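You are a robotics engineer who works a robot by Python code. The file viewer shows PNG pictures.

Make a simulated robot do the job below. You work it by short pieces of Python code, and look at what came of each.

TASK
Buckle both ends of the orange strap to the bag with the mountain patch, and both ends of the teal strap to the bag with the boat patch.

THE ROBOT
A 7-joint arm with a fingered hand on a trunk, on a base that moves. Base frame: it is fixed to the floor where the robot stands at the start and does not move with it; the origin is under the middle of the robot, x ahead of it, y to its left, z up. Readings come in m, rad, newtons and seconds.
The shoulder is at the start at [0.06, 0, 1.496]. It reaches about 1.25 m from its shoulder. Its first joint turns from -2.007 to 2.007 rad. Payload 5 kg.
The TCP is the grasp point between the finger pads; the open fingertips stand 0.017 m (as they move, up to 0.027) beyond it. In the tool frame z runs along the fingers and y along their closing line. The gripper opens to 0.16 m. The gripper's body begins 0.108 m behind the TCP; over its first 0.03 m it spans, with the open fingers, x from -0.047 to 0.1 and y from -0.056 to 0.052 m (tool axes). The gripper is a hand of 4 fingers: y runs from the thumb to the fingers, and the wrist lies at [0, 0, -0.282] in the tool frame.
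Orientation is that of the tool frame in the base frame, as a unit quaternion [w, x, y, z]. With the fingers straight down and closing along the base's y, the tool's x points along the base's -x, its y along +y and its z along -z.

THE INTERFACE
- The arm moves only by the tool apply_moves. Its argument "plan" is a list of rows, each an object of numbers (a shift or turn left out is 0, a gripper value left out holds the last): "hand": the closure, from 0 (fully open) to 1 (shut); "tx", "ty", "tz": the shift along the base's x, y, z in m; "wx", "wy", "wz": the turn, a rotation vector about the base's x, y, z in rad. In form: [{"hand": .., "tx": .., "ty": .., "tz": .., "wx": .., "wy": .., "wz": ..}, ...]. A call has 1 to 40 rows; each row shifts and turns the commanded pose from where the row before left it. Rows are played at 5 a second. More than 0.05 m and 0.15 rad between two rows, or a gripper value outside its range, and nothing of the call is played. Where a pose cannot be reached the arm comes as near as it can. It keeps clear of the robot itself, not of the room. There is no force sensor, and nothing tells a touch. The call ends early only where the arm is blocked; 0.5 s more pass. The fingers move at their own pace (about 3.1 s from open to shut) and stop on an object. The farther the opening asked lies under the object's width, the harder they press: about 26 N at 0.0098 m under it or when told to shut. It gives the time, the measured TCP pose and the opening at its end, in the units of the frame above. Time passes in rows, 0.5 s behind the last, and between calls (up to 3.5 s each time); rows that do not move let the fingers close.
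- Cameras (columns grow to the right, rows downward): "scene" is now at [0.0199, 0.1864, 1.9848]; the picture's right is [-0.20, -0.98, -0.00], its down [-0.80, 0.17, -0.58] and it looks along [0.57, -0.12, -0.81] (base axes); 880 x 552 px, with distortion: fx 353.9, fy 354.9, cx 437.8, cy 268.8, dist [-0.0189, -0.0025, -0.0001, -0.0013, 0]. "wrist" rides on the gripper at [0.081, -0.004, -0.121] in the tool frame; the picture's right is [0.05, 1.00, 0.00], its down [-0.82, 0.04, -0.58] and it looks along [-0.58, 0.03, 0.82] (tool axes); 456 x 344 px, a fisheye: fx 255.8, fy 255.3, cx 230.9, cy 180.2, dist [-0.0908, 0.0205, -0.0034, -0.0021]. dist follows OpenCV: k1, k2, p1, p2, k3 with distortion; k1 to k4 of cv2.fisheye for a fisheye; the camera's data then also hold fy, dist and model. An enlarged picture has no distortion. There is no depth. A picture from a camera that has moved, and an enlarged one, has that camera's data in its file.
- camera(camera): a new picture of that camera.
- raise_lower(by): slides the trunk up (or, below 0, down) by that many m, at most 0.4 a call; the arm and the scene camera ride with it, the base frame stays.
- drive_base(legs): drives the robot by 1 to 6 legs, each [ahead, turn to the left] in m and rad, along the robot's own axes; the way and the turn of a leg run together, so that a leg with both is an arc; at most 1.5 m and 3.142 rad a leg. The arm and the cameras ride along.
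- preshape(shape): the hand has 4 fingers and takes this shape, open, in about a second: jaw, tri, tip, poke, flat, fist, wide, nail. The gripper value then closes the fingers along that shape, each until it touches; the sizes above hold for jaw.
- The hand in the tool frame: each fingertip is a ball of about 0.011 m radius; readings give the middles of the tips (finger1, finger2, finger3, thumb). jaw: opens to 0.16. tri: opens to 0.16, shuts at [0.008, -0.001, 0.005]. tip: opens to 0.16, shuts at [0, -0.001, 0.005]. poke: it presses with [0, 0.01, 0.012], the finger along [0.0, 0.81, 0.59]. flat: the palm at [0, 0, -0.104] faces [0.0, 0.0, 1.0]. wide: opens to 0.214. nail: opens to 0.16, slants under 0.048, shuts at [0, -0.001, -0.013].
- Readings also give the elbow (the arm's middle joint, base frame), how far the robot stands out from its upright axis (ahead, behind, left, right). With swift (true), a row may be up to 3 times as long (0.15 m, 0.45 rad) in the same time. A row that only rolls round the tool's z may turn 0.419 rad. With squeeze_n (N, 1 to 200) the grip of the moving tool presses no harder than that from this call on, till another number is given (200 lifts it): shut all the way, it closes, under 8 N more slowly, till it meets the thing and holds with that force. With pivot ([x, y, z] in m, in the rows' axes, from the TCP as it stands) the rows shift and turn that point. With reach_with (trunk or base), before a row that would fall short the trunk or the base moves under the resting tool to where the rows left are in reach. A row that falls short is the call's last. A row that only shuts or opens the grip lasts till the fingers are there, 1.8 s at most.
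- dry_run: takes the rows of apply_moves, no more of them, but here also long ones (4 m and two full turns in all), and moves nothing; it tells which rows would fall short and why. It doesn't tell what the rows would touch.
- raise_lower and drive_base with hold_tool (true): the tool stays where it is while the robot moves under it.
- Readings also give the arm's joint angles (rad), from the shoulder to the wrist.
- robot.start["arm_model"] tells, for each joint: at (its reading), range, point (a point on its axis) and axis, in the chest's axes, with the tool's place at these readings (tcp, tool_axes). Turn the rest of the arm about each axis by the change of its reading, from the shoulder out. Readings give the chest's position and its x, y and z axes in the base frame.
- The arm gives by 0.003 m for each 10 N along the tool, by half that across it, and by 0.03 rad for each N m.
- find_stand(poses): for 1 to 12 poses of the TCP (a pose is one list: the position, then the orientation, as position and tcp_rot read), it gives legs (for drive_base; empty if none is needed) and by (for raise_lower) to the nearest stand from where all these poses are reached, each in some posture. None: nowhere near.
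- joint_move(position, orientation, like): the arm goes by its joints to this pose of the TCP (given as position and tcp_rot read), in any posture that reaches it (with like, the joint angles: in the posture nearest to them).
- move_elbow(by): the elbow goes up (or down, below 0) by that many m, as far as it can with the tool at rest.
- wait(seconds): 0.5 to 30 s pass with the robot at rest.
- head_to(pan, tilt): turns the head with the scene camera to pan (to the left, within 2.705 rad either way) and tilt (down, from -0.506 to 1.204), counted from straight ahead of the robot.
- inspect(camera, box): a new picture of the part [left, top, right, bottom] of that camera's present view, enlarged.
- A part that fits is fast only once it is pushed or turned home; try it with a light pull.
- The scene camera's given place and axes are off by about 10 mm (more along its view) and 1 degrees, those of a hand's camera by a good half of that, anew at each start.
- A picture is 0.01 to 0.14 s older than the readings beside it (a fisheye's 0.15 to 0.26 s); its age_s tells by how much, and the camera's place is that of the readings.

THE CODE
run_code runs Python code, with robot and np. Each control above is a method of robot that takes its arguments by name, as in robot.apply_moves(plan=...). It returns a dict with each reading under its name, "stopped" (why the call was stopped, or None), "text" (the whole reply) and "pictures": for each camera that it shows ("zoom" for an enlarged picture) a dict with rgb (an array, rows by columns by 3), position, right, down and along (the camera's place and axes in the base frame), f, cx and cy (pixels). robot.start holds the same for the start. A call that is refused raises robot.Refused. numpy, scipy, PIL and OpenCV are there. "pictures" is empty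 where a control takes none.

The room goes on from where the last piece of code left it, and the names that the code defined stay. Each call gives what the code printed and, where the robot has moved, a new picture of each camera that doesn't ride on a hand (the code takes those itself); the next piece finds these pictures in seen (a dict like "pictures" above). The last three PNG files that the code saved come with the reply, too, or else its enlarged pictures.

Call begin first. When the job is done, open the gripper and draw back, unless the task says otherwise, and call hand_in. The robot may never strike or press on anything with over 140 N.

Request:
begin()

```text
The code runs in /workdir/runs/start0.
time: 0.0
position: [0.4078, -0.4297, 1.0913]
tcp_rot: [-0.001, 0.0, 1.0, 0.0]
gripper_width: 0.1599
shape: jaw
fingertips: [[0.0299, 0.0901, 0.0075], [-0.0004, 0.0899, 0.0068], [-0.0297, 0.0897, 0.0071], [-0.0003, -0.0915, 0.0036]]
joint angles: [1.03, 0.82, 0.162, 2.068, -0.438, 0.284, -2.066]
elbow: [0.2719, -0.3335, 1.8059]
trunk travel left (down, up): [-0.851, 0.139]
robot x, y, heading: [-0.001, 0.0031, -0.001]
stands out: [0.473, 0.31, 0.35, 0.538]
chest position: [-0.0005, 0.0005, 1.4956]
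chest axes: [[1.0, 0.0, -0.0001], [0.0, 1.0, 0.0001], [0.0001, -0.0001, 1.0]]
head pan, tilt: [-0.204, 0.949]
at 0 s; pictures: scene
```

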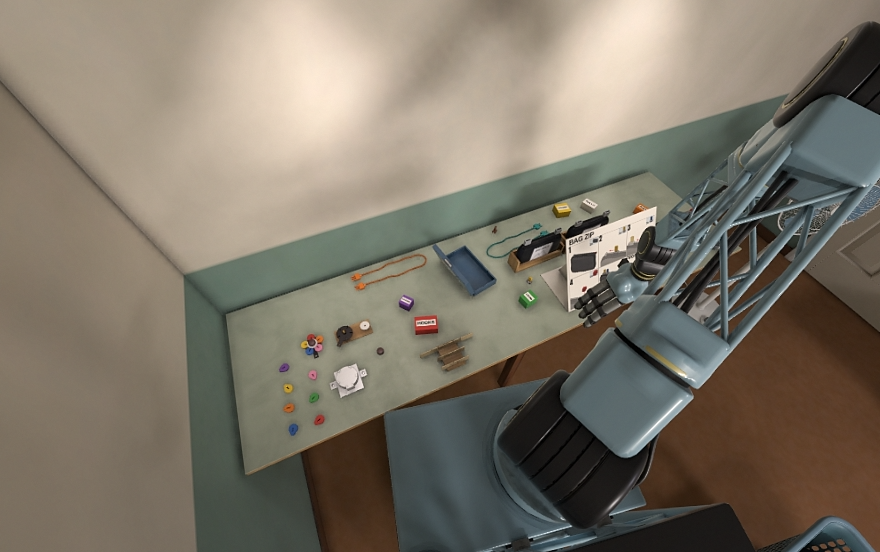

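```python
print(robot.start.keys())
print(robot.start['arm_model'])
from PIL import Image
def save(r,name,cam=None):
    p=r['pictures']; k=cam or list(p)[0]
    Image.fromarray(p[k]['rgb']).save(name); return p[k]
r=robot.inspect(camera='scene',box=[470,180,670,320]); z1=save(r,'a.png')
print(r['text']); print({k:v for k,v in z1.items() if k!='rgb'}, z1['rgb'].shape)
r=robot.inspect(camera='scene',box=[330,220,480,320]); z2=save(r,'b.png')
r=robot.camera(camera='wrist'); w=save(r,'c.png')
print({k:v for k,v in w.items() if k!='rgb'})
```

```text
dict_keys(['stopped', 'text', 'time', 'position', 'tcp_rot', 'gripper_width', 'shape', 'fingertips', 'joint angles', 'elbow', 'trunk travel left (down, up)', 'robot x, y, heading', 'stands out', 'chest position', 'chest axes', 'head pan, tilt', 'pictures', 'arm_model'])
{'at': [1.02887, 0.82118, 0.16284, 2.06839, -0.4372, 0.28414, -2.06664], 'range': [[-1.95477, 1.95477], [-0.31416, 2.70526], [-2.56563, 2.56563], [0.03491, 2.56563], [-2.86234, 2.86234], [-2.00713, 2.00713], [-3.00197, 3.00197]], 'point': [[0.0599, 0.0002, -0.0999], [0.0599, 0.0002, 0.0001], [0.1164, -0.0937, 0.1021], [0.2693, -0.334, 0.3091], [0.33, -0.3877, 0.1785], [0.4073, -0.4295, -0.1222], [0.4073, -0.4296, -0.1922]], 'axis': [[0.0001, -0.0001, -1.0], [0.8568, 0.5157, 0.0], [0.3774, -0.627, 0.6815], [0.7885, 0.6036, 0.1186], [0.2466, -0.1335, -0.9599], [0.4757, 0.8796, -0.0002], [0.0, -0.0002, -1.0]], 'slides': [False, False, False, False, False, False, False], 'tcp': [0.4073, -0.4296, -0.404], 'tool_axes': [[-1.0, 0.0, 0.0], [0.0, 1.0, -0.0002], [0.0, -0.0002, -1.0]]}
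3.88 times; it has an f, cx and cy of its own
{'position': array([0.0199, 0.1864, 1.9848]), 'right': array([-2.032e-01, -9.791e-01, -1.000e-04]), 'down': array([-0.796 ,  0.1653, -0.5823]), 'along': array([ 0.5701, -0.1182, -0.813 ]), 'f': 1373.8, 'cx': -79.3, 'cy': 347.8, 'age_s': 0.09} (548, 880, 3)
{'position': array([ 0.3264, -0.4349,  1.2125]), 'right': array([-5.120e-02,  9.987e-01, -5.000e-04]), 'down': array([0.8163, 0.0421, 0.5761]), 'along': array([ 0.5754,  0.029 , -0.8173]), 'f': 255.8, 'cx': 230.9, 'cy': 180.2, 'fy': 255.3, 'dist': array([-0.0908,  0.0205, -0.0034, -0.0021]), 'model': 'fisheye', 'age_s': 0.188}
at 0 s; pictures: a.png, b.png, c.png
```

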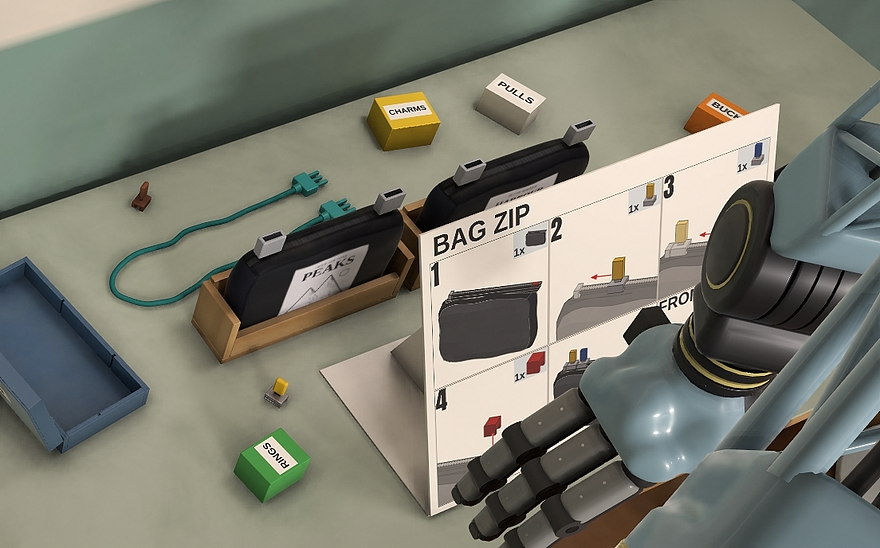

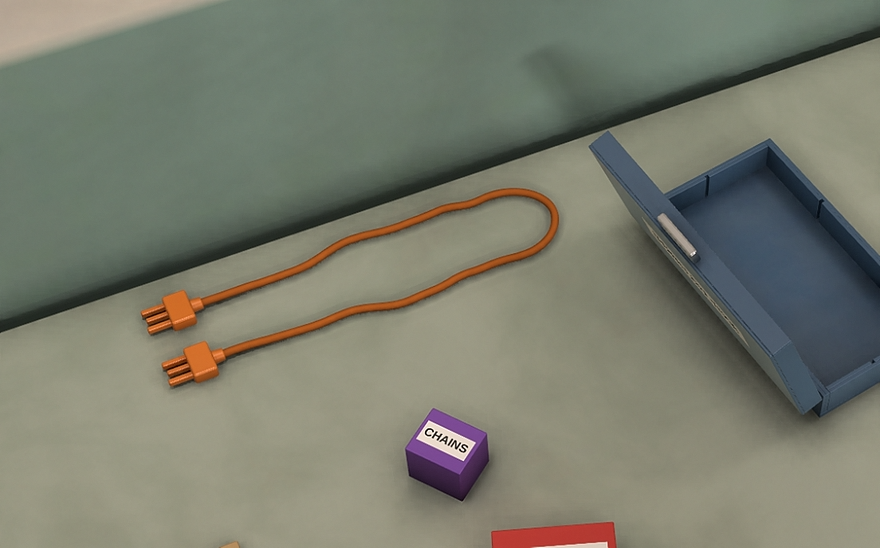

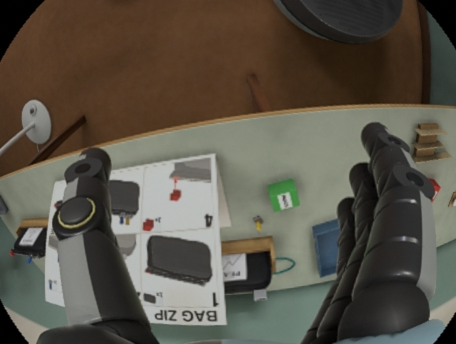

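```python
r=robot.inspect(camera='scene',box=[500,205,620,280]); z1=save(r,'a.png')
r=robot.inspect(camera='scene',box=[340,260,400,300]); z2=save(r,'b.png')
r=robot.inspect(camera='scene',box=[510,215,570,255]); z3=save(r,'c.png')
```

```text
at 0 s; pictures: a.png, b.png, c.png
```

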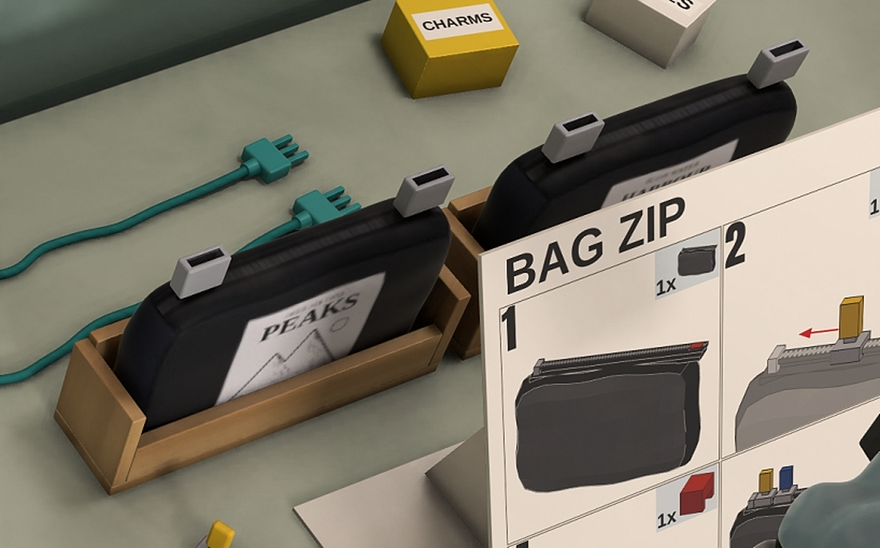

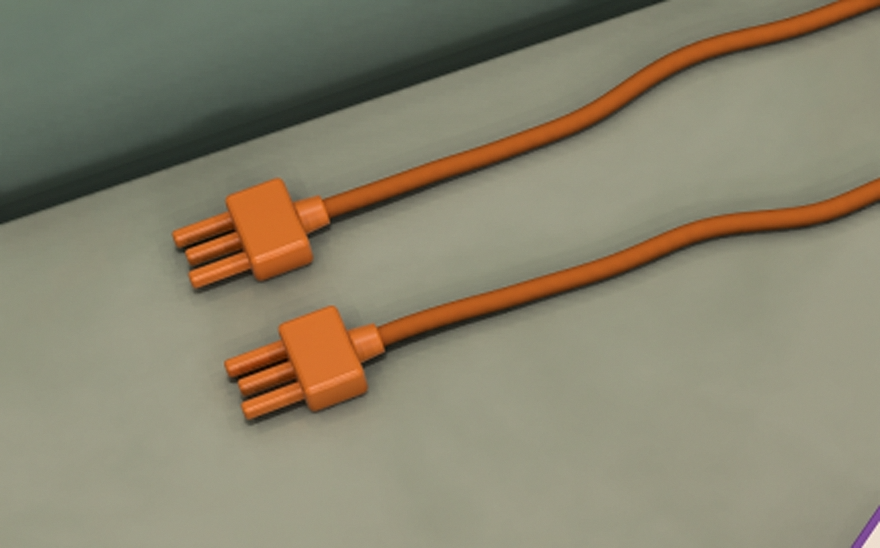

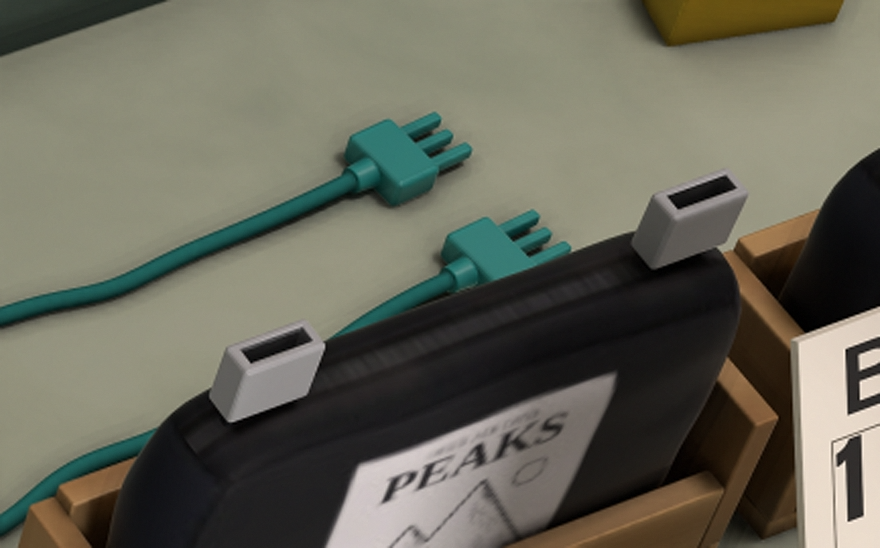

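```python
import cv2
from scipy.spatial.transform import Rotation as Rot
np.set_printoptions(precision=4,suppress=True,linewidth=150)
def ray(p,u,v):
    K=np.array([[p['f'],0,p['cx']],[0,p.get('fy',p['f']),p['cy']],[0,0,1.]])
    pt=np.array([[[u,v]]],float)
    if p.get('model')=='fisheye':
        x,y=cv2.fisheye.undistortPoints(pt,K,np.array(p['dist'],float))[0,0]
    elif 'dist' in p:
        x,y=cv2.undistortPoints(pt,K,np.array(p['dist'],float))[0,0]
    else:
        x,y=(u-p['cx'])/p['f'],(v-p['cy'])/p['f']
    d=x*np.array(p['right'])+y*np.array(p['down'])+np.array(p['along'])
    return np.array(p['position']),d/np.linalg.norm(d)
def proj(p,P):
    P=np.atleast_2d(np.array(P,float))-np.array(p['position'])
    c=np.stack([P@np.array(p['right']),P@np.array(p['down']),P@np.array(p['along'])],1)
    K=np.array([[p['f'],0,p['cx']],[0,p.get('fy',p['f']),p['cy']],[0,0,1.]])
    if p.get('model')=='fisheye':
        return cv2.fisheye.projectPoints(c[None],np.zeros(3),np.zeros(3),K,np.array(p['dist'],float))[0][0]
    d=np.array(p['dist'],float) if 'dist' in p else np.zeros(5)
    return cv2.projectPoints(c,np.zeros(3),np.zeros(3),K,d)[0][:,0]
def onz(p,u,v,z):
    o,d=ray(p,u,v); return o+d*(z-o[2])/d[2]
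def tri(*obs):
    A=np.zeros((3,3));b=np.zeros(3);rs=[]
    for p,u,v in obs:
        o,d=ray(p,u,v);M=np.eye(3)-np.outer(d,d);A+=M;b+=M@o;rs.append((o,M))
    X=np.linalg.solve(A,b)
    return X,[round(float(np.linalg.norm(M@(X-o))),4) for o,M in rs]
s0=robot.start['pictures']['scene']
print({k:v for k,v in s0.items() if k!='rgb'})
print('zip slider',tri((s0,529,281),(w,258,224)))
print('rings',tri((s0,528,297),(w,285,201)))
print('card top left',tri((s0,565,237),(w,226,325)))
print('card bottom left',tri((s0,569,312),(w,215,154)))
print('socket',tri((s0,528,241),(w,261,296)))
```

```text
{'position': array([0.0199, 0.1864, 1.9848]), 'right': array([-0.2032, -0.9791, -0.0001]), 'down': array([-0.796 ,  0.1653, -0.5823]), 'along': array([ 0.5701, -0.1182, -0.813 ]), 'f': 353.9, 'cx': 437.8, 'cy': 268.8, 'fy': 354.9, 'dist': array([-0.0189, -0.0025, -0.0001, -0.0013,  0.    ]), 'model': 'radial', 'age_s': 0.09}
zip slider (array([ 0.7354, -0.3462,  0.7874]), [0.0106, 0.0106])
rings (array([ 0.6499, -0.3035,  0.8085]), [0.007, 0.007])
card top left (array([ 0.7219, -0.4177,  1.0524]), [0.007, 0.007])
card bottom left (array([ 0.5721, -0.453 ,  0.7669]), [0.0049, 0.0049])
socket (array([ 0.8172, -0.3394,  0.9406]), [0.0075, 0.0075])
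at 0 s; pictures: none, as the robot has not moved
```

```python
for n,(u,v) in dict(orA=(356,276),orB=(359,286),orLoop=(426,260),tealA=(539,226),tealB=(545,233),tealLoop=(487,251),tcornFL=(226,313),tcornNL=(246,474),tcornFR=(647,172),near=(500,361),cradleNL=(516,272),boxc=(474,296),lid=(433,245),rings=(528,305),charms=(561,215),chains=(406,306),brown=(494,231)).items():
    print(n,onz(s0,u,v,0.77))
r=robot.apply_moves(plan=[dict(tz=0.04)]*5)
print(r['text'])
r=robot.apply_moves(plan=[dict(tx=0.04,ty=0.01)]*6)
print(r['text'])
r=robot.camera(camera='wrist'); w=save(r,'c.png')
```

```text
orA [0.905  0.3506 0.77  ]
orB [0.8528 0.3421 0.77  ]
orLoop [0.9275 0.05   0.77  ]
tealA [ 1.0146 -0.499   0.77  ]
tealB [ 0.9685 -0.5102  0.77  ]
tealLoop [ 0.9216 -0.2208  0.77  ]
tcornFL [0.8325 0.8604 0.77  ]
tcornNL [0.2469 0.7284 0.77  ]
tcornFR [ 1.2632 -1.2078  0.77  ]
near [ 0.4317 -0.1256  0.77  ]
cradleNL [ 0.7888 -0.3086  0.77  ]
boxc [ 0.7115 -0.105   0.77  ]
lid [1.0029 0.0043 0.77  ]
rings [ 0.628  -0.3029  0.77  ]
charms [ 1.0598 -0.628   0.77  ]
chains [0.7217 0.1685 0.77  ]
brown [ 1.0272 -0.2852  0.77  ]
time: 1.5
position: [0.4069, -0.4281, 1.2931]
tcp_rot: [-0.001, 0.0, 1.0, -0.001]
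gripper_width: 0.1599
shape: jaw
fingertips: [[0.0302, 0.0893, 0.0057], [0.0002, 0.0901, 0.0067], [-0.0296, 0.0899, 0.0057], [-0.0003, -0.0915, 0.0036]]
joint angles: [1.213, 0.469, 0.386, 2.093, -0.295, 0.628, -2.196]
elbow: [0.1637, -0.2377, 1.9243]
joints allow a turn about the tool's z of: [6.283, -1.571]
trunk travel left (down, up): [-0.851, 0.139]
robot x, y, heading: [-0.001, 0.0031, -0.001]
stands out: [0.476, 0.31, 0.35, 0.537]
chest position: [-0.0005, 0.0006, 1.4955]
chest axes: [[1.0, 0.0001, -0.0001], [-0.0001, 1.0, 0.0], [0.0001, 0.0, 1.0]]
head pan, tilt: [-0.204, 0.949]
time: 3.2
position: [0.647, -0.371, 1.2927]
tcp_rot: [-0.003, 0.001, 1.0, 0.001]
gripper_width: 0.1599
shape: jaw
fingertips: [[0.0302, 0.0893, 0.0057], [0.0002, 0.0901, 0.0067], [-0.0296, 0.0899, 0.0057], [-0.0003, -0.0915, 0.0036]]
joint angles: [0.831, 0.684, 0.374, 1.696, -0.321, 0.827, -1.883]
elbow: [0.3047, -0.2442, 1.8576]
joints allow a turn about the tool's z of: [5.934, -1.571]
trunk travel left (down, up): [-0.851, 0.139]
robot x, y, heading: [-0.001, 0.0031, -0.001]
stands out: [0.713, 0.31, 0.35, 0.48]
chest position: [-0.0006, 0.0005, 1.4956]
chest axes: [[1.0, -0.0001, 0.0], [0.0001, 1.0, 0.0001], [0.0, -0.0001, 1.0]]
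head pan, tilt: [-0.204, 0.949]
at 3 s; pictures: scene, c.png
```

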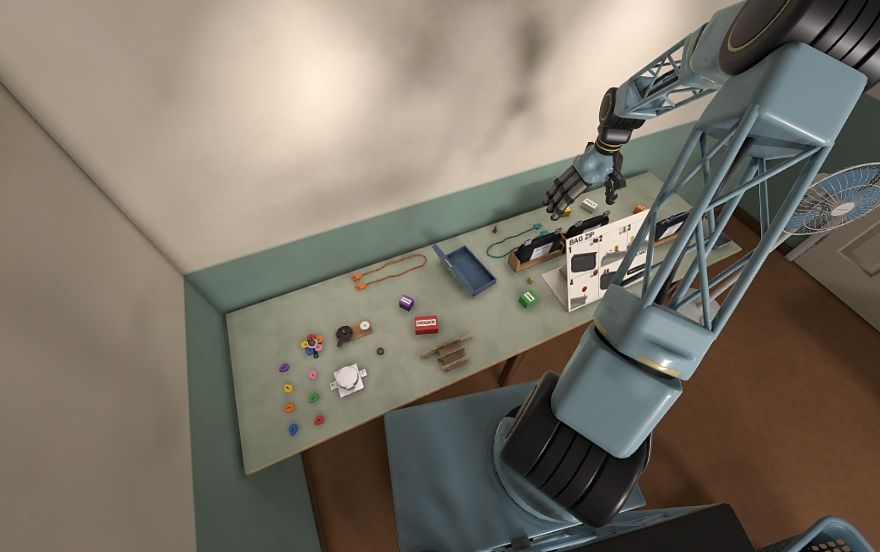

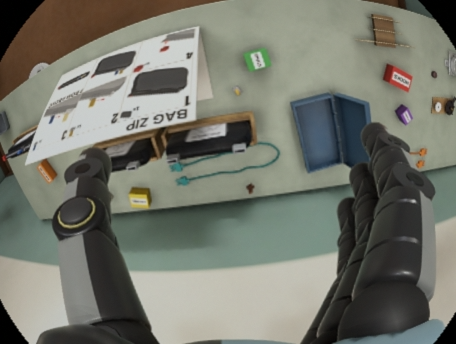

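```python
r=robot.inspect(camera='scene',box=[630,190,730,260]); z1=save(r,'a.png')
r=robot.inspect(camera='wrist',box=[90,100,290,220]); z2=save(r,'b.png')
r=robot.inspect(camera='wrist',box=[0,110,80,190]); z3=save(r,'c.png')
```

```text
at 3 s; pictures: a.png, b.png, c.png
```

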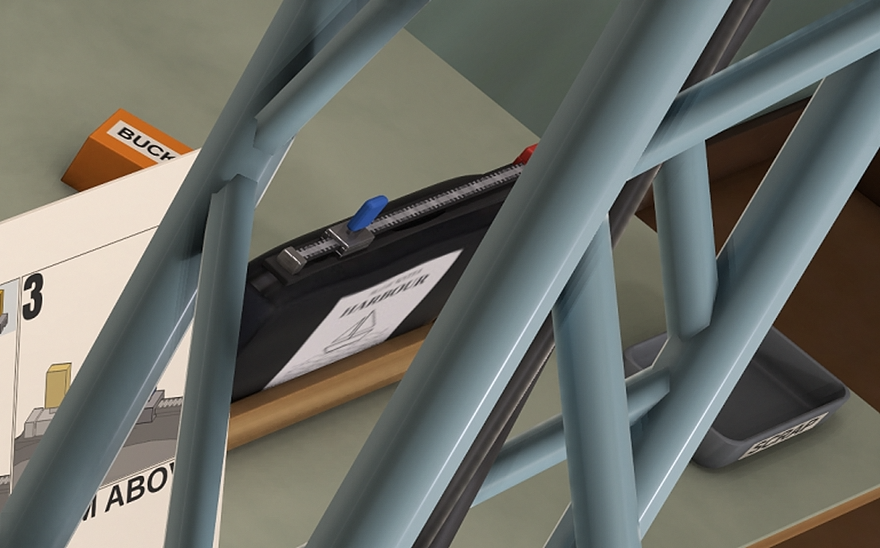

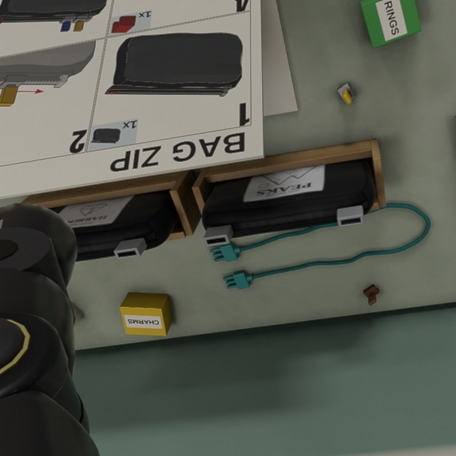

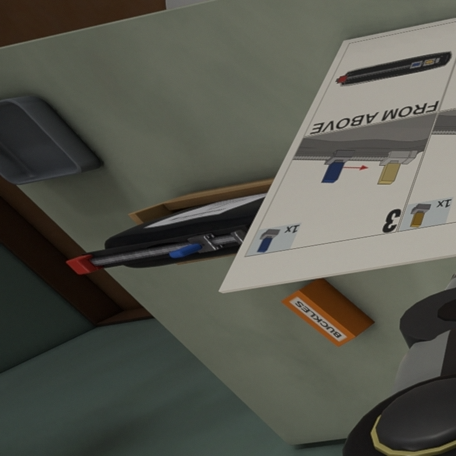

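```python
def q2R(q): return Rot.from_quat([q[1],q[2],q[3],q[0]]).as_matrix()
def R2q(R):
    q=Rot.from_matrix(R).as_quat(); return [float(q[3]),float(q[0]),float(q[1]),float(q[2])]
class S: pass
st=S(); st.p=np.array([0.6473,-0.3696,1.2916]); st.R=np.diag([-1.,1,-1]); st.last=None
def rows_to(p0,R0,p1,R1,step=0.03,rstep=0.1):
    dp=np.array(p1)-p0; dw=Rot.from_matrix(R1@R0.T).as_rotvec()
    n=int(max(1,np.ceil(np.linalg.norm(dp)/step-1e-9),np.ceil(np.linalg.norm(dw)/rstep-1e-9)))
    return [dict(tx=dp[0]/n,ty=dp[1]/n,tz=dp[2]/n,wx=dw[0]/n,wy=dw[1]/n,wz=dw[2]/n) for _ in range(n)]
def fl(rows): return [{k:float(v) for k,v in r.items()} for r in rows]
def report(r):
    st.last=r
    pm=np.array(r['position']);Rm=q2R(r['tcp_rot'])
    print('t',r['time'],'pos',pm,'err mm',np.round((pm-st.p)*1000,1),'rot err',np.round(Rot.from_matrix(Rm@st.R.T).as_rotvec(),3),'w',r['gripper_width'],'q',np.round(r['joint angles'],2),'STOP '+str(r['stopped']) if r['stopped'] else '')
def sync(r):
    st.p=np.array(r['position']);st.R=q2R(r['tcp_rot'])
def go(p=None,R=None,step=0.03,rstep=0.1,hand=None,quiet=False,**kw):
    p=st.p.copy() if p is None else np.array(p,float); R=st.R.copy() if R is None else R
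    rows=fl(rows_to(st.p,st.R,p,R,step,rstep))
    if hand is not None: rows[0]['hand']=float(hand)
    for i in range(0,len(rows),40):
        r=robot.apply_moves(plan=rows[i:i+40],**kw)
        if r['stopped']:
            print(r['text']); sync(r); st.last=r; raise RuntimeError('stopped: '+str(r['stopped']))
    st.p=p;st.R=R; st.last=r
    if not quiet: report(r)
    return r
def grip(h,n=1,**kw):
    r=robot.apply_moves(plan=[dict(hand=float(h))]*n,**kw); st.last=r
    print('grip',h,'w',r['gripper_width'],'tips',r['fingertips'],r['stopped']); return r
for sh in ['tip','tri','nail']:
    r=robot.preshape(shape=sh); print(sh,r['gripper_width'],r['fingertips'])
    grip(0.75,2)
    r=robot.camera(camera='wrist'); a=r['pictures']['wrist']['rgb']
    r=robot.inspect(camera='scene',box=[520,120,660,230]); b=r['pictures']['zoom']['rgb']
    im=Image.new('RGB',(880+456,552)); im.paste(Image.fromarray(b),(0,0)); im.paste(Image.fromarray(a),(880,0)); im.save(sh+'.png')
```

```text
tip 0.1599 [[0.0304, 0.1213, -0.0118], [0.0002, 0.0901, 0.0067], [-0.0307, 0.121, -0.0117], [0.0003, -0.0931, 0.0031]]
grip 0.75 w 0.0409 tips [[0.0304, 0.1246, -0.0153], [0.0007, 0.0295, 0.0062], [-0.0295, 0.1247, -0.0152], [0.0003, -0.0326, 0.004]] None
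tri 0.1598 [[0.0305, 0.0909, 0.0065], [0.0, 0.089, 0.0063], [-0.0295, 0.1247, -0.0152], [0.0002, -0.089, 0.0053]]
grip 0.75 w 0.0404 tips [[0.0303, 0.0286, 0.0058], [-0.001, 0.03, 0.0062], [-0.0297, 0.1218, -0.0112], [-0.0005, -0.0329, 0.0041]] None
nail 0.1583 [[0.0302, 0.1201, -0.011], [-0.0007, 0.0894, 0.0057], [-0.0295, 0.1246, -0.0154], [-0.0005, -0.089, 0.0049]]
grip 0.75 w 0.0391 tips [[0.0299, 0.1248, -0.0138], [-0.0007, 0.0299, -0.0121], [-0.0304, 0.1196, -0.0098], [-0.0005, -0.0347, -0.0139]] None
at 16 s; pictures: scene, tip.png, tri.png, nail.png
```

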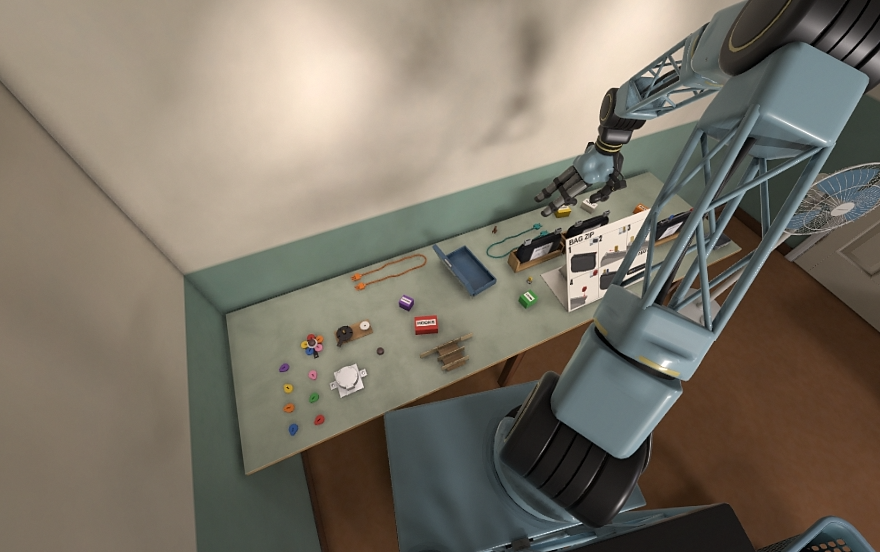

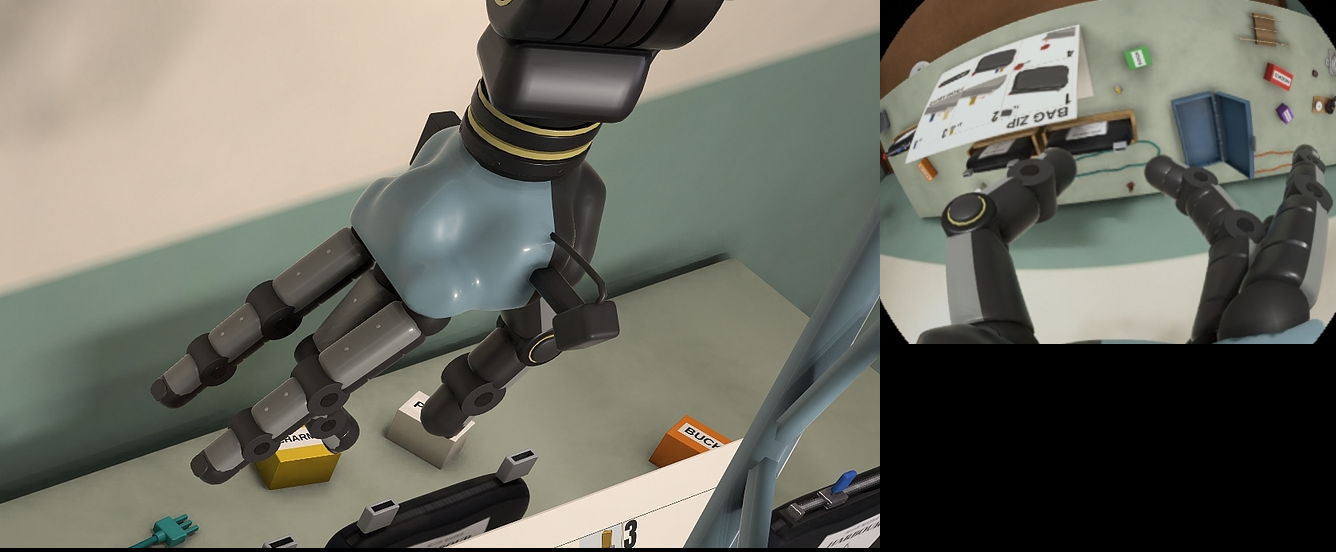

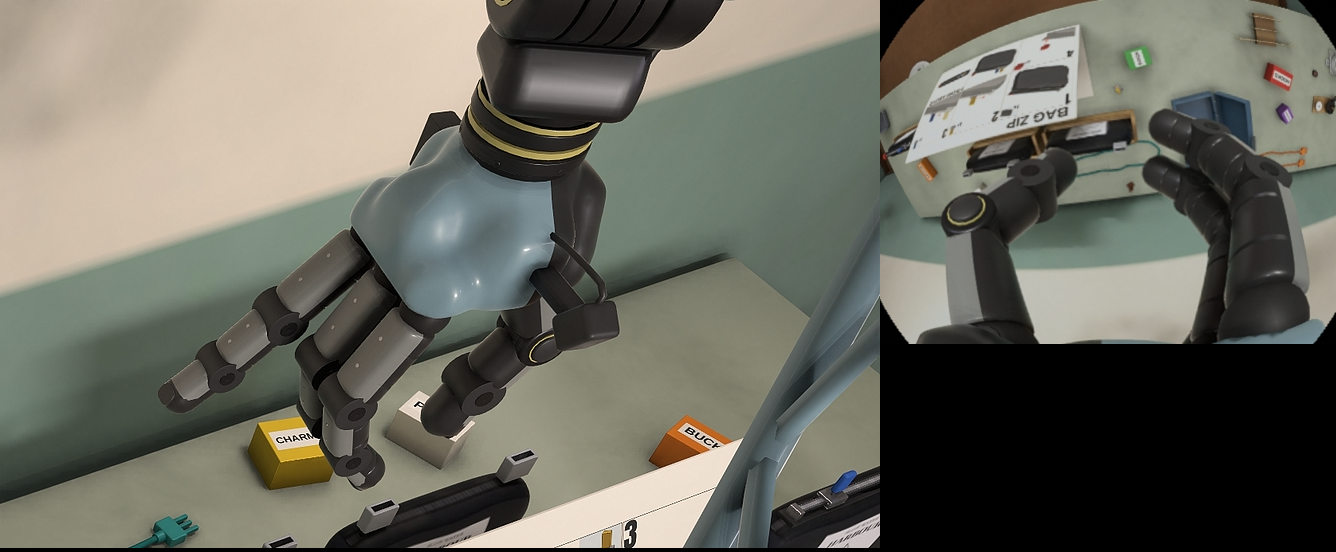

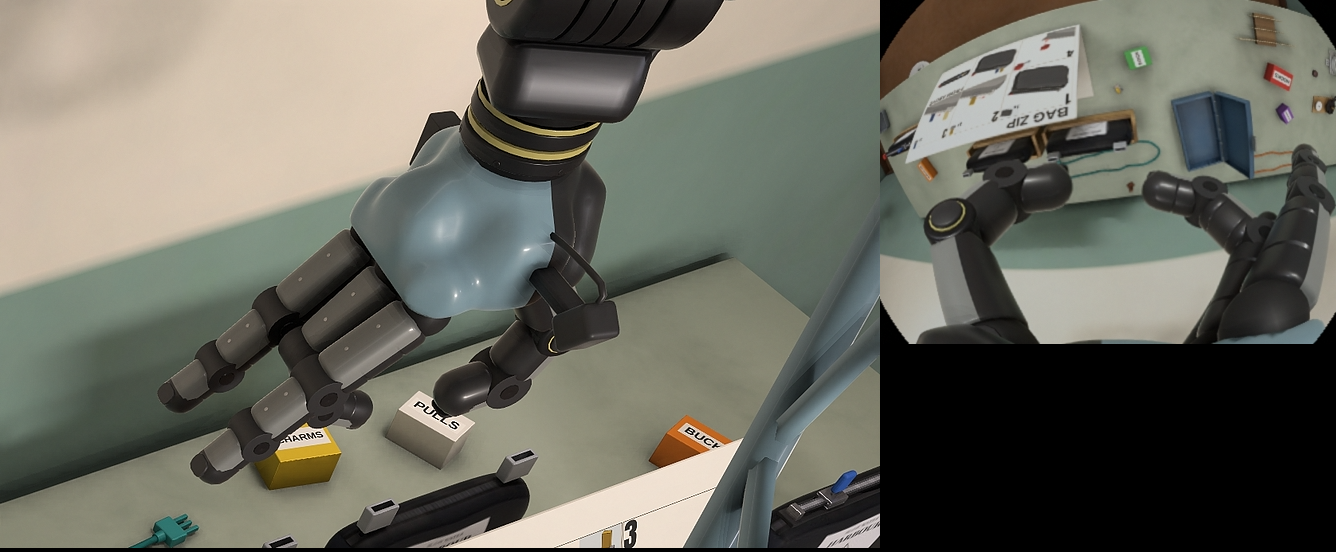

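```python
r=robot.preshape(shape='tip')
HD=0.205
U=np.array([np.cos(HD),np.sin(HD),0]);V=np.array([-np.sin(HD),np.cos(HD),0]);Z=np.array([0,0,1.])
def T(u,v,z): return u*U+v*V+z*Z
def iT(P): P=np.array(P); return np.array([P@U,P@V,P[2]])
def Rz(a): return Rot.from_rotvec([0,0,a]).as_matrix()
def Rax(ax,a): return Rot.from_rotvec(np.array(ax,float)/np.linalg.norm(ax)*a).as_matrix()
R0=Rz(HD)@np.diag([-1.,1,-1])
views=[]
def snap(name=None):
    r=robot.camera(camera='wrist'); p=r['pictures']['wrist']; p['tcp']=np.array(r['position']) if 'position' in r else np.array(st.last['position'])
    p['cmd']=(st.p.copy(),st.R.copy())
    if name: Image.fromarray(p['rgb']).resize((912,688),Image.LANCZOS).save(name)
    return p
def zoom(cam,P,half,name=None,base=None):
    if base is None: base=robot.camera(camera=cam)['pictures'][cam]
    u,v=proj(base,P)[0]; H,W=base['rgb'].shape[:2]
    hh=half if cam=='wrist' else half*H/W
    u=min(max(u,half),W-half);v=min(max(v,hh),H-hh)
    r=robot.inspect(camera=cam,box=[int(u-half),int(v-hh),int(u+half),int(v+hh)]); p=r['pictures']['zoom']
    p['cmd']=(st.p.copy(),st.R.copy()); p['meas']=(np.array(st.last['position']),q2R(st.last['tcp_rot'])); p['cam']=cam
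    if name:
        im=Image.fromarray(p['rgb'])
        if cam=='wrist': im=im.resize((im.width*2,im.height*2),Image.BICUBIC)
        im.save(name)
    return p
go(T(0.72,-0.60,1.16),Rax(V,np.radians(25))@R0)
w1=snap('a.png')
print(robot.camera(camera='wrist').keys())
```

```text
t 19.0 pos [ 0.8169 -0.4355  1.1647] err mm [-10.2   5.4   4.7] rot err [ 0.002 -0.021 -0.012] w 0.16 q [ 0.48  1.53  0.24  0.26 -0.48  1.71 -2.17] 
dict_keys(['stopped', 'text', 'taken', 'pictures'])
at 19 s; pictures: scene, a.png
```

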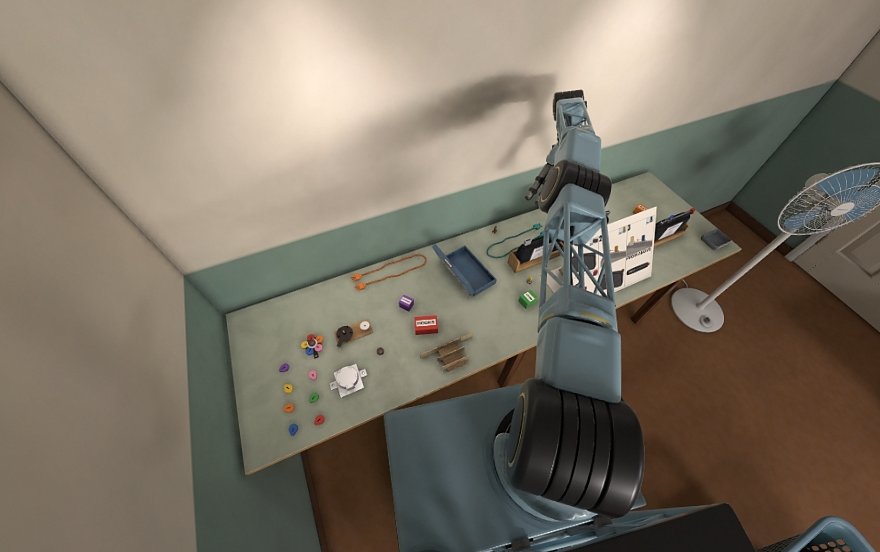

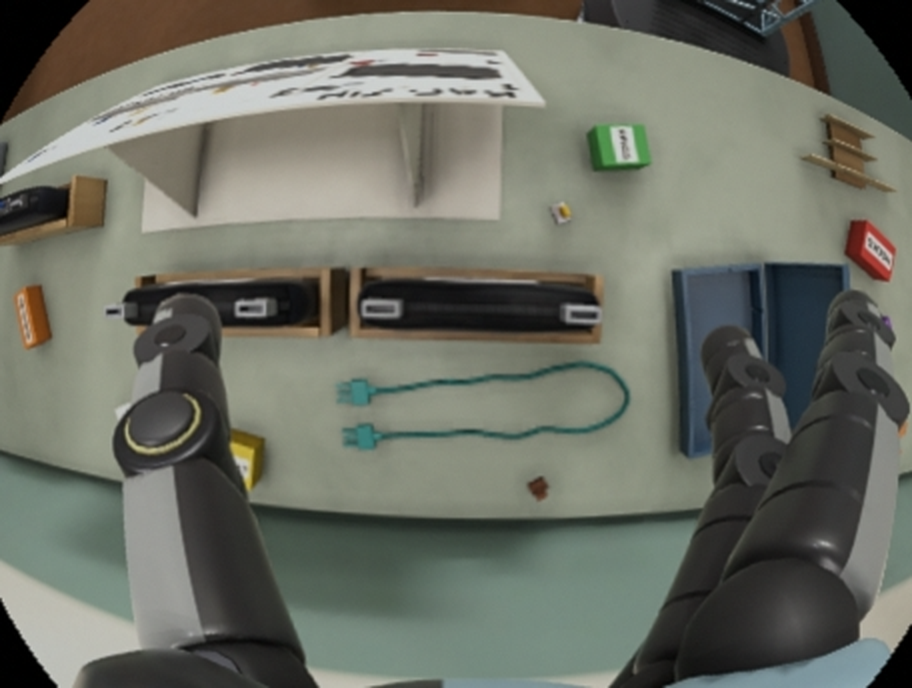

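```python
print(st.last['text'])
def wz(box,name=None):
    r=robot.inspect(camera='wrist',box=box); p=r['pictures']['zoom']; p['meas']=(np.array(st.last['position']),q2R(st.last['tcp_rot'])); p['cam']='wrist'
    if name: Image.fromarray(p['rgb']).resize((912,912),Image.BICUBIC).save(name)
    return p
A1=wz([150,130,240,220],'a.png')
A2=wz([245,120,335,210],'b.png')
A3=wz([40,110,150,200],'c.png')
print({k:v for k,v in A1.items() if k!='rgb'})
```

```text
time: 19.0
position: [0.8169, -0.4355, 1.1647]
tcp_rot: [-0.205, -0.094, 0.974, -0.021]
gripper_width: 0.16
shape: tip
fingertips: [[0.0299, 0.1248, -0.0138], [-0.0002, 0.091, 0.0055], [-0.0298, 0.1244, -0.014], [0.0, -0.093, 0.0045]]
joint angles: [0.475, 1.527, 0.243, 0.255, -0.485, 1.707, -2.169]
elbow: [0.5116, -0.2207, 1.4771]
out of reach, approached as far as the arm can: row 8 (row 8: the arm is stretched; short by 0.013 m and 0.017 rad)
joints allow a turn about the tool's z of: [5.236, -0.873]
trunk travel left (down, up): [-0.851, 0.139]
robot x, y, heading: [-0.001, 0.0031, -0.001]
stands out: [0.989, 0.31, 0.35, 0.547]
chest position: [-0.0, 0.0005, 1.4956]
chest axes: [[1.0, 0.0, -0.0004], [0.0, 1.0, 0.0001], [0.0004, -0.0001, 1.0]]
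head pan, tilt: [-0.204, 0.949]
{'position': array([ 0.7912, -0.4449,  1.3063]), 'right': array([-0.2418,  0.9701,  0.0187]), 'down': array([0.9511, 0.2332, 0.2024]), 'along': array([ 0.192 ,  0.0667, -0.9791]), 'f': 1220.4, 'cx': 411.1, 'cy': 254.8, 'age_s': 0.201, 'meas': (array([ 0.8169, -0.4355,  1.1647]), array([[-0.8983, -0.1917, -0.3954],
       [-0.1745,  0.9814, -0.0794],
       [ 0.4033, -0.0024, -0.9151]])), 'cam': 'wrist'}
at 19 s; pictures: a.png, b.png, c.png
```

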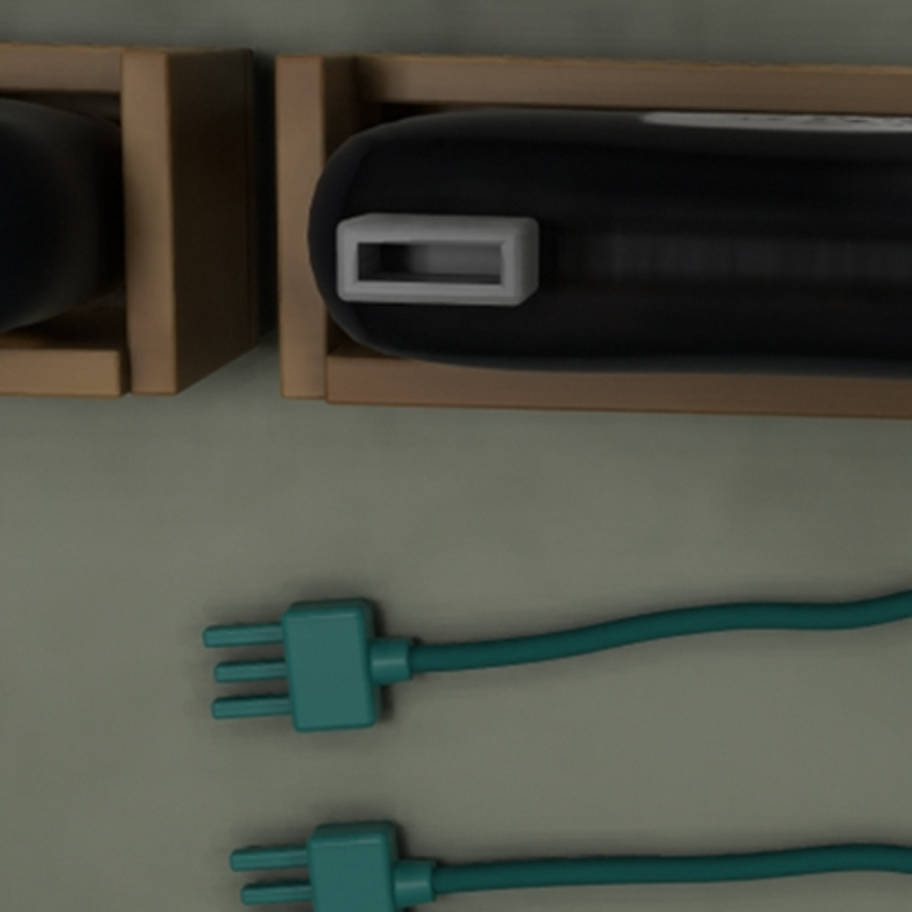

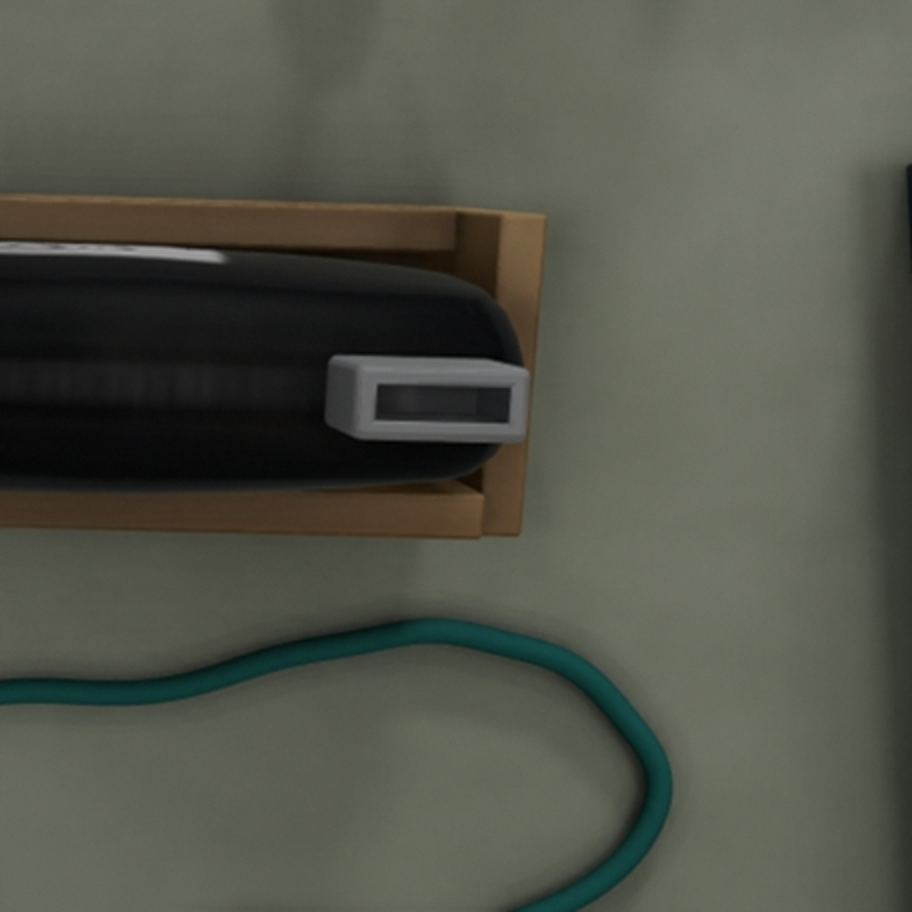

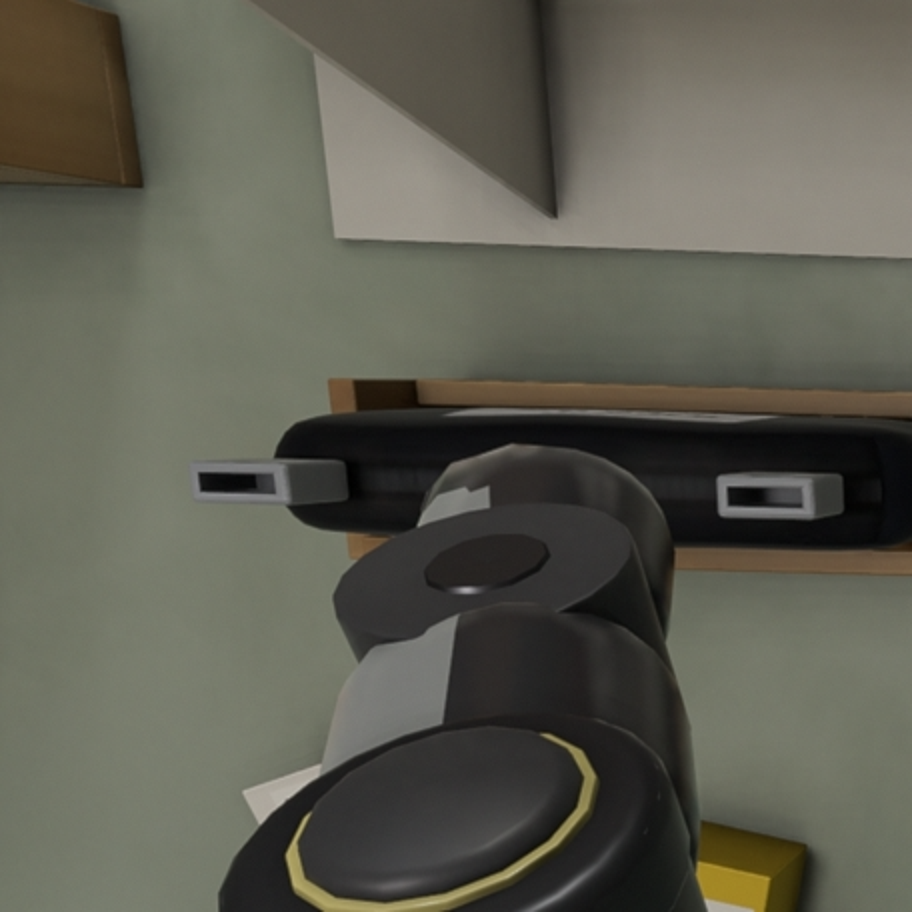

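```python
sc=seen['scene']
print('right leg foot',iT(onz(sc,636,320,0)))
r=robot.inspect(camera='scene',box=[370,320,560,440]); L1=save(r,'a.png')
r=robot.inspect(camera='scene',box=[600,200,790,340]); L2=save(r,'b.png')
for n,(u,v) in dict(tcornFL=(226,313),tcornNL=(246,474),tcornFR=(647,172),tcornNR=(741,249)).items(): print(n,iT(onz(sc,u,v,0.77)))
print('fan base',iT(onz(sc,697,310,0.02)),iT(onz(sc,672,305,0.02)))
sync(st.last)
go(T(0.55,-0.60,1.25),R0)
```

```text
right leg foot [ 0.5007 -1.3755  0.    ]
tcornFL [0.99   0.6727 0.77  ]
tcornNL [0.3901 0.6627 0.77  ]
tcornFR [ 0.9908 -1.4388  0.77  ]
tcornNR [ 0.4135 -1.4587  0.77  ]
fan base [ 0.3925 -1.7719  0.02  ] [ 0.486  -1.6498  0.02  ]
t 21.4 pos [ 0.6612 -0.4778  1.2527] err mm [ 0.6 -2.3  2.7] rot err [-0.003 -0.006 -0.001] w 0.16 q [ 0.92  0.85  0.39  1.48 -0.38  0.88 -2.18]
at 21 s; pictures: scene, a.png, b.png
```

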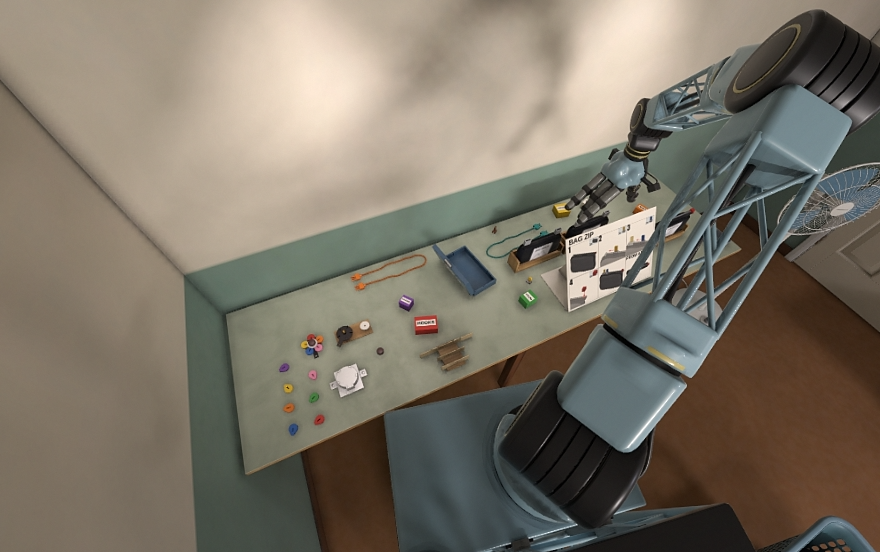

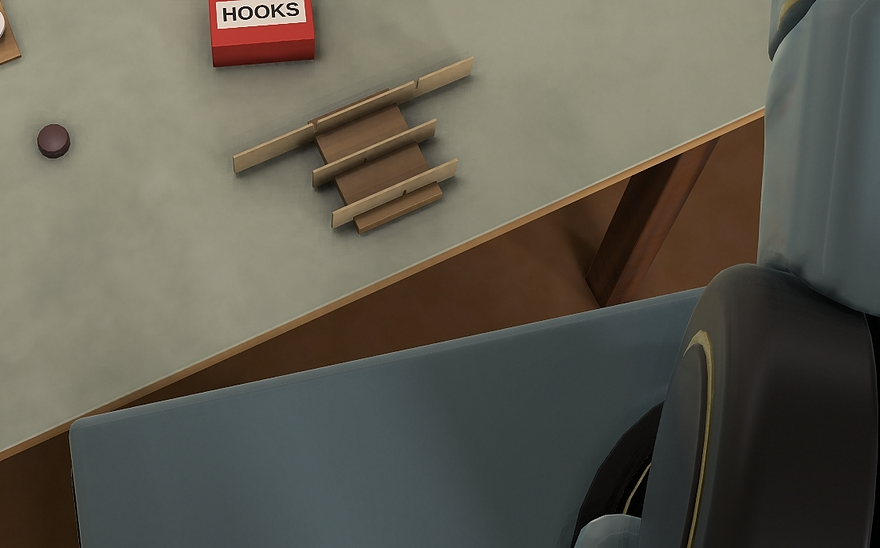

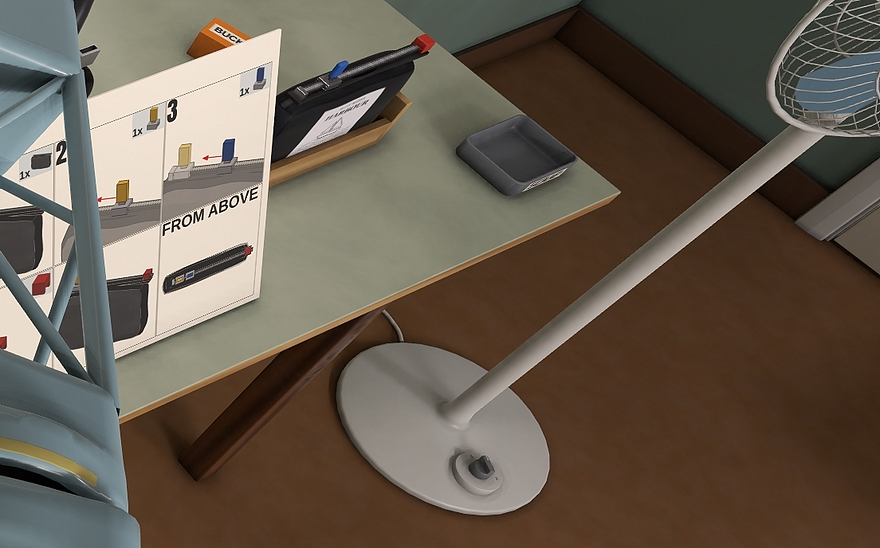

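```python
print('mid leg',iT(onz(L1,586,280,0)),iT(onz(L1,603,308,0)))
print('right leg',iT(onz(L2,178,458,0)),iT(onz(L2,196,482,0)))
print('room corner floor',iT(onz(L2,556,38,0)),iT(onz(L2,470,70,0)))
for z in (0.1,0.2,0.3,0.4): print('base corner',z,onz(L1,70,421,z),onz(L1,703,288,z))
def Rins(th,side=1):
    # prongs down; hand on the wall side (side=1); camera on that side
    p=-Z; n=U*side
    z=np.cos(th)*p-np.sin(th)*n; x=np.sin(th)*p+np.cos(th)*n
    return np.stack([x,np.cross(z,x),z],1)
def Rpick(th,p,roll=0):
    p=np.array(p,float);p/=np.linalg.norm(p); n=Z
    z=np.cos(th)*p-np.sin(th)*n; x=np.sin(th)*p+np.cos(th)*n
    R=np.stack([x,np.cross(z,x),z],1)
    return Rax(np.cross(R[:,1],Z),roll)@R   # roll>0 raises the finger side
print(Rins(np.radians(45)))
for vs in ([-0.5,-0.66],[-0.76,-0.92],[-0.5,-0.92]):
    poses=[list(map(float,T(0.731,v,z)))+R2q(Rins(np.radians(45))) for v in vs for z in (0.95,1.05)]
    r=robot.find_stand(poses=poses); print(r['text'])
```

```text
mid leg [ 0.5118 -0.3854  0.    ] [ 0.4734 -0.3878  0.    ]
right leg [ 0.5269 -1.3528  0.    ] [ 0.481  -1.3496  0.    ]
room corner floor [ 0.9797 -2.731   0.    ] [ 0.9832 -2.4963  0.    ]
base corner 0.1 [0.5172 0.3625 0.1   ] [ 0.5145 -0.3815  0.1   ]
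base corner 0.2 [0.4909 0.3532 0.2   ] [ 0.4883 -0.3514  0.2   ]
base corner 0.3 [0.4645 0.3438 0.3   ] [ 0.4621 -0.3213  0.3   ]
base corner 0.4 [0.4382 0.3345 0.4   ] [ 0.4359 -0.2911  0.4   ]
[[ 0.6923  0.2036 -0.6923]
 [ 0.1439 -0.9791 -0.1439]
 [-0.7071  0.     -0.7071]]
legs: [[0.0, -0.244], [0.3092, 0.0], [0.0, 0.244]]
by: -0.2
legs: [[0.0, -1.107], [0.6708, 0.0], [0.0, 1.107]]
by: -0.1
legs: [[0.0, -1.107], [0.6708, 0.0], [0.0, 1.107]]
by: -0.1
at 21 s; pictures: scene
```

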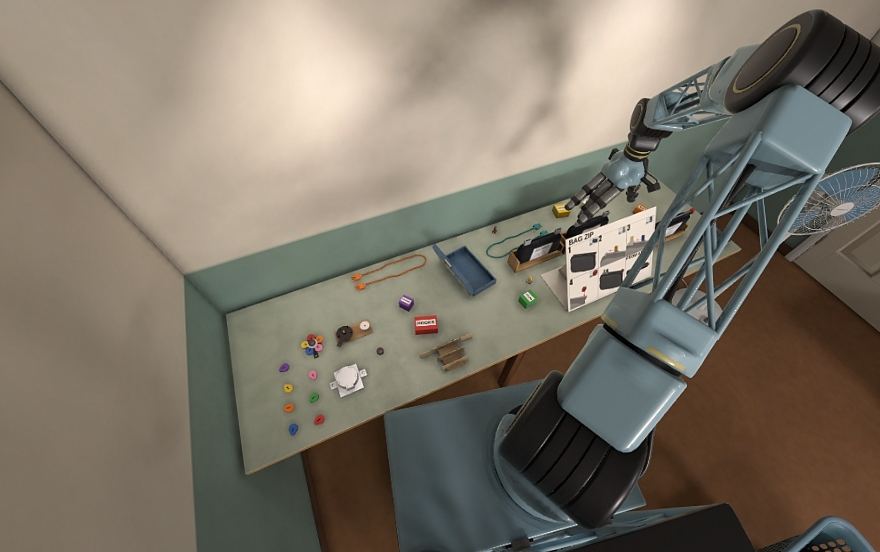

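```python
print('hooks',iT(onz(s0,426,322,0.80)))
print('far edge from wrist',iT(onz(w1,250,259,0.77)),iT(onz(w1,180,258,0.77)),'near',iT(onz(w1,230,6,0.77)))
CAMP=np.array([0.081,-0.004,-0.121]); CAMA=np.array([-0.576,0.03,0.817])
def lookpose(P,R,d): return np.array(P)-R@(CAMP+d*CAMA)
def go_turn(p,R,via=None,**kw):
    if via is not None: go((st.p+np.array(p))/2,via,quiet=True,**kw)
    return go(p,R,**kw)
HK=onz(s0,426,322,0.80)
cal=[]
go(T(0.55,-0.2,1.25),R0,step=0.04)
for i,yaw in enumerate([0,-70,-140,-210]):
    R=Rz(np.radians(yaw))@R0
    p=lookpose(HK,R,0.36); print(iT(p))
    go(p,R,step=0.04,rstep=0.14)
    robot.wait(seconds=0.5)
    z=zoom('wrist',HK,45); cal.append(z)
im=Image.new('RGB',(456*4,456))
for i,z in enumerate(cal): im.paste(Image.fromarray(z['rgb']),(456*i,0))
im.save('a.png')
```

```text
hooks [ 0.6306 -0.0224  0.8   ]
far edge from wrist [ 0.9863 -0.5288  0.77  ] [ 0.9916 -0.698   0.77  ] near [ 0.3855 -0.6004  0.77  ]
t 23.9 pos [ 0.5791 -0.0843  1.252 ] err mm [-0.1 -0.4  2. ] rot err [-0.004 -0.004 -0.001] w 0.16 q [ 0.48  0.51  0.38  2.17 -0.38  0.52 -1.58] 
[ 0.5042 -0.0292  0.9731]
t 26.2 pos [0.5007 0.0708 0.9735] err mm [ 1.1 -3.2  0.4] rot err [-0.002 -0.002 -0.001] w 0.16 q [-0.22  1.03 -0.06  2.22 -0.45 -0.12 -1.13] 
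[0.581  0.094  0.9731]
t 29.0 pos [0.5516 0.2071 0.9757] err mm [ 1.9 -3.2  2.6] rot err [-0.003  0.004  0.   ] w 0.16 q [-0.42  1.03 -0.03  2.02  0.25  0.09 -0.39] 
[0.723  0.064  0.9731]
t 31.7 pos [0.6968 0.2097 0.9738] err mm [ 1.9 -0.1  0.7] rot err [-0.004  0.003 -0.001] w 0.16 q [-0.57  1.16 -0.34  1.66  0.75  0.46  0.4 ] 
[ 0.7434 -0.0797  0.9731]
t 34.4 pos [0.745  0.0718 0.9744] err mm [ 0.9 -1.5  1.3] rot err [ 0.007  0.003 -0.003] w 0.16 q [-0.51  1.25 -0.58  1.61  1.08  0.64  1.23]
at 35 s; pictures: scene, a.png
```

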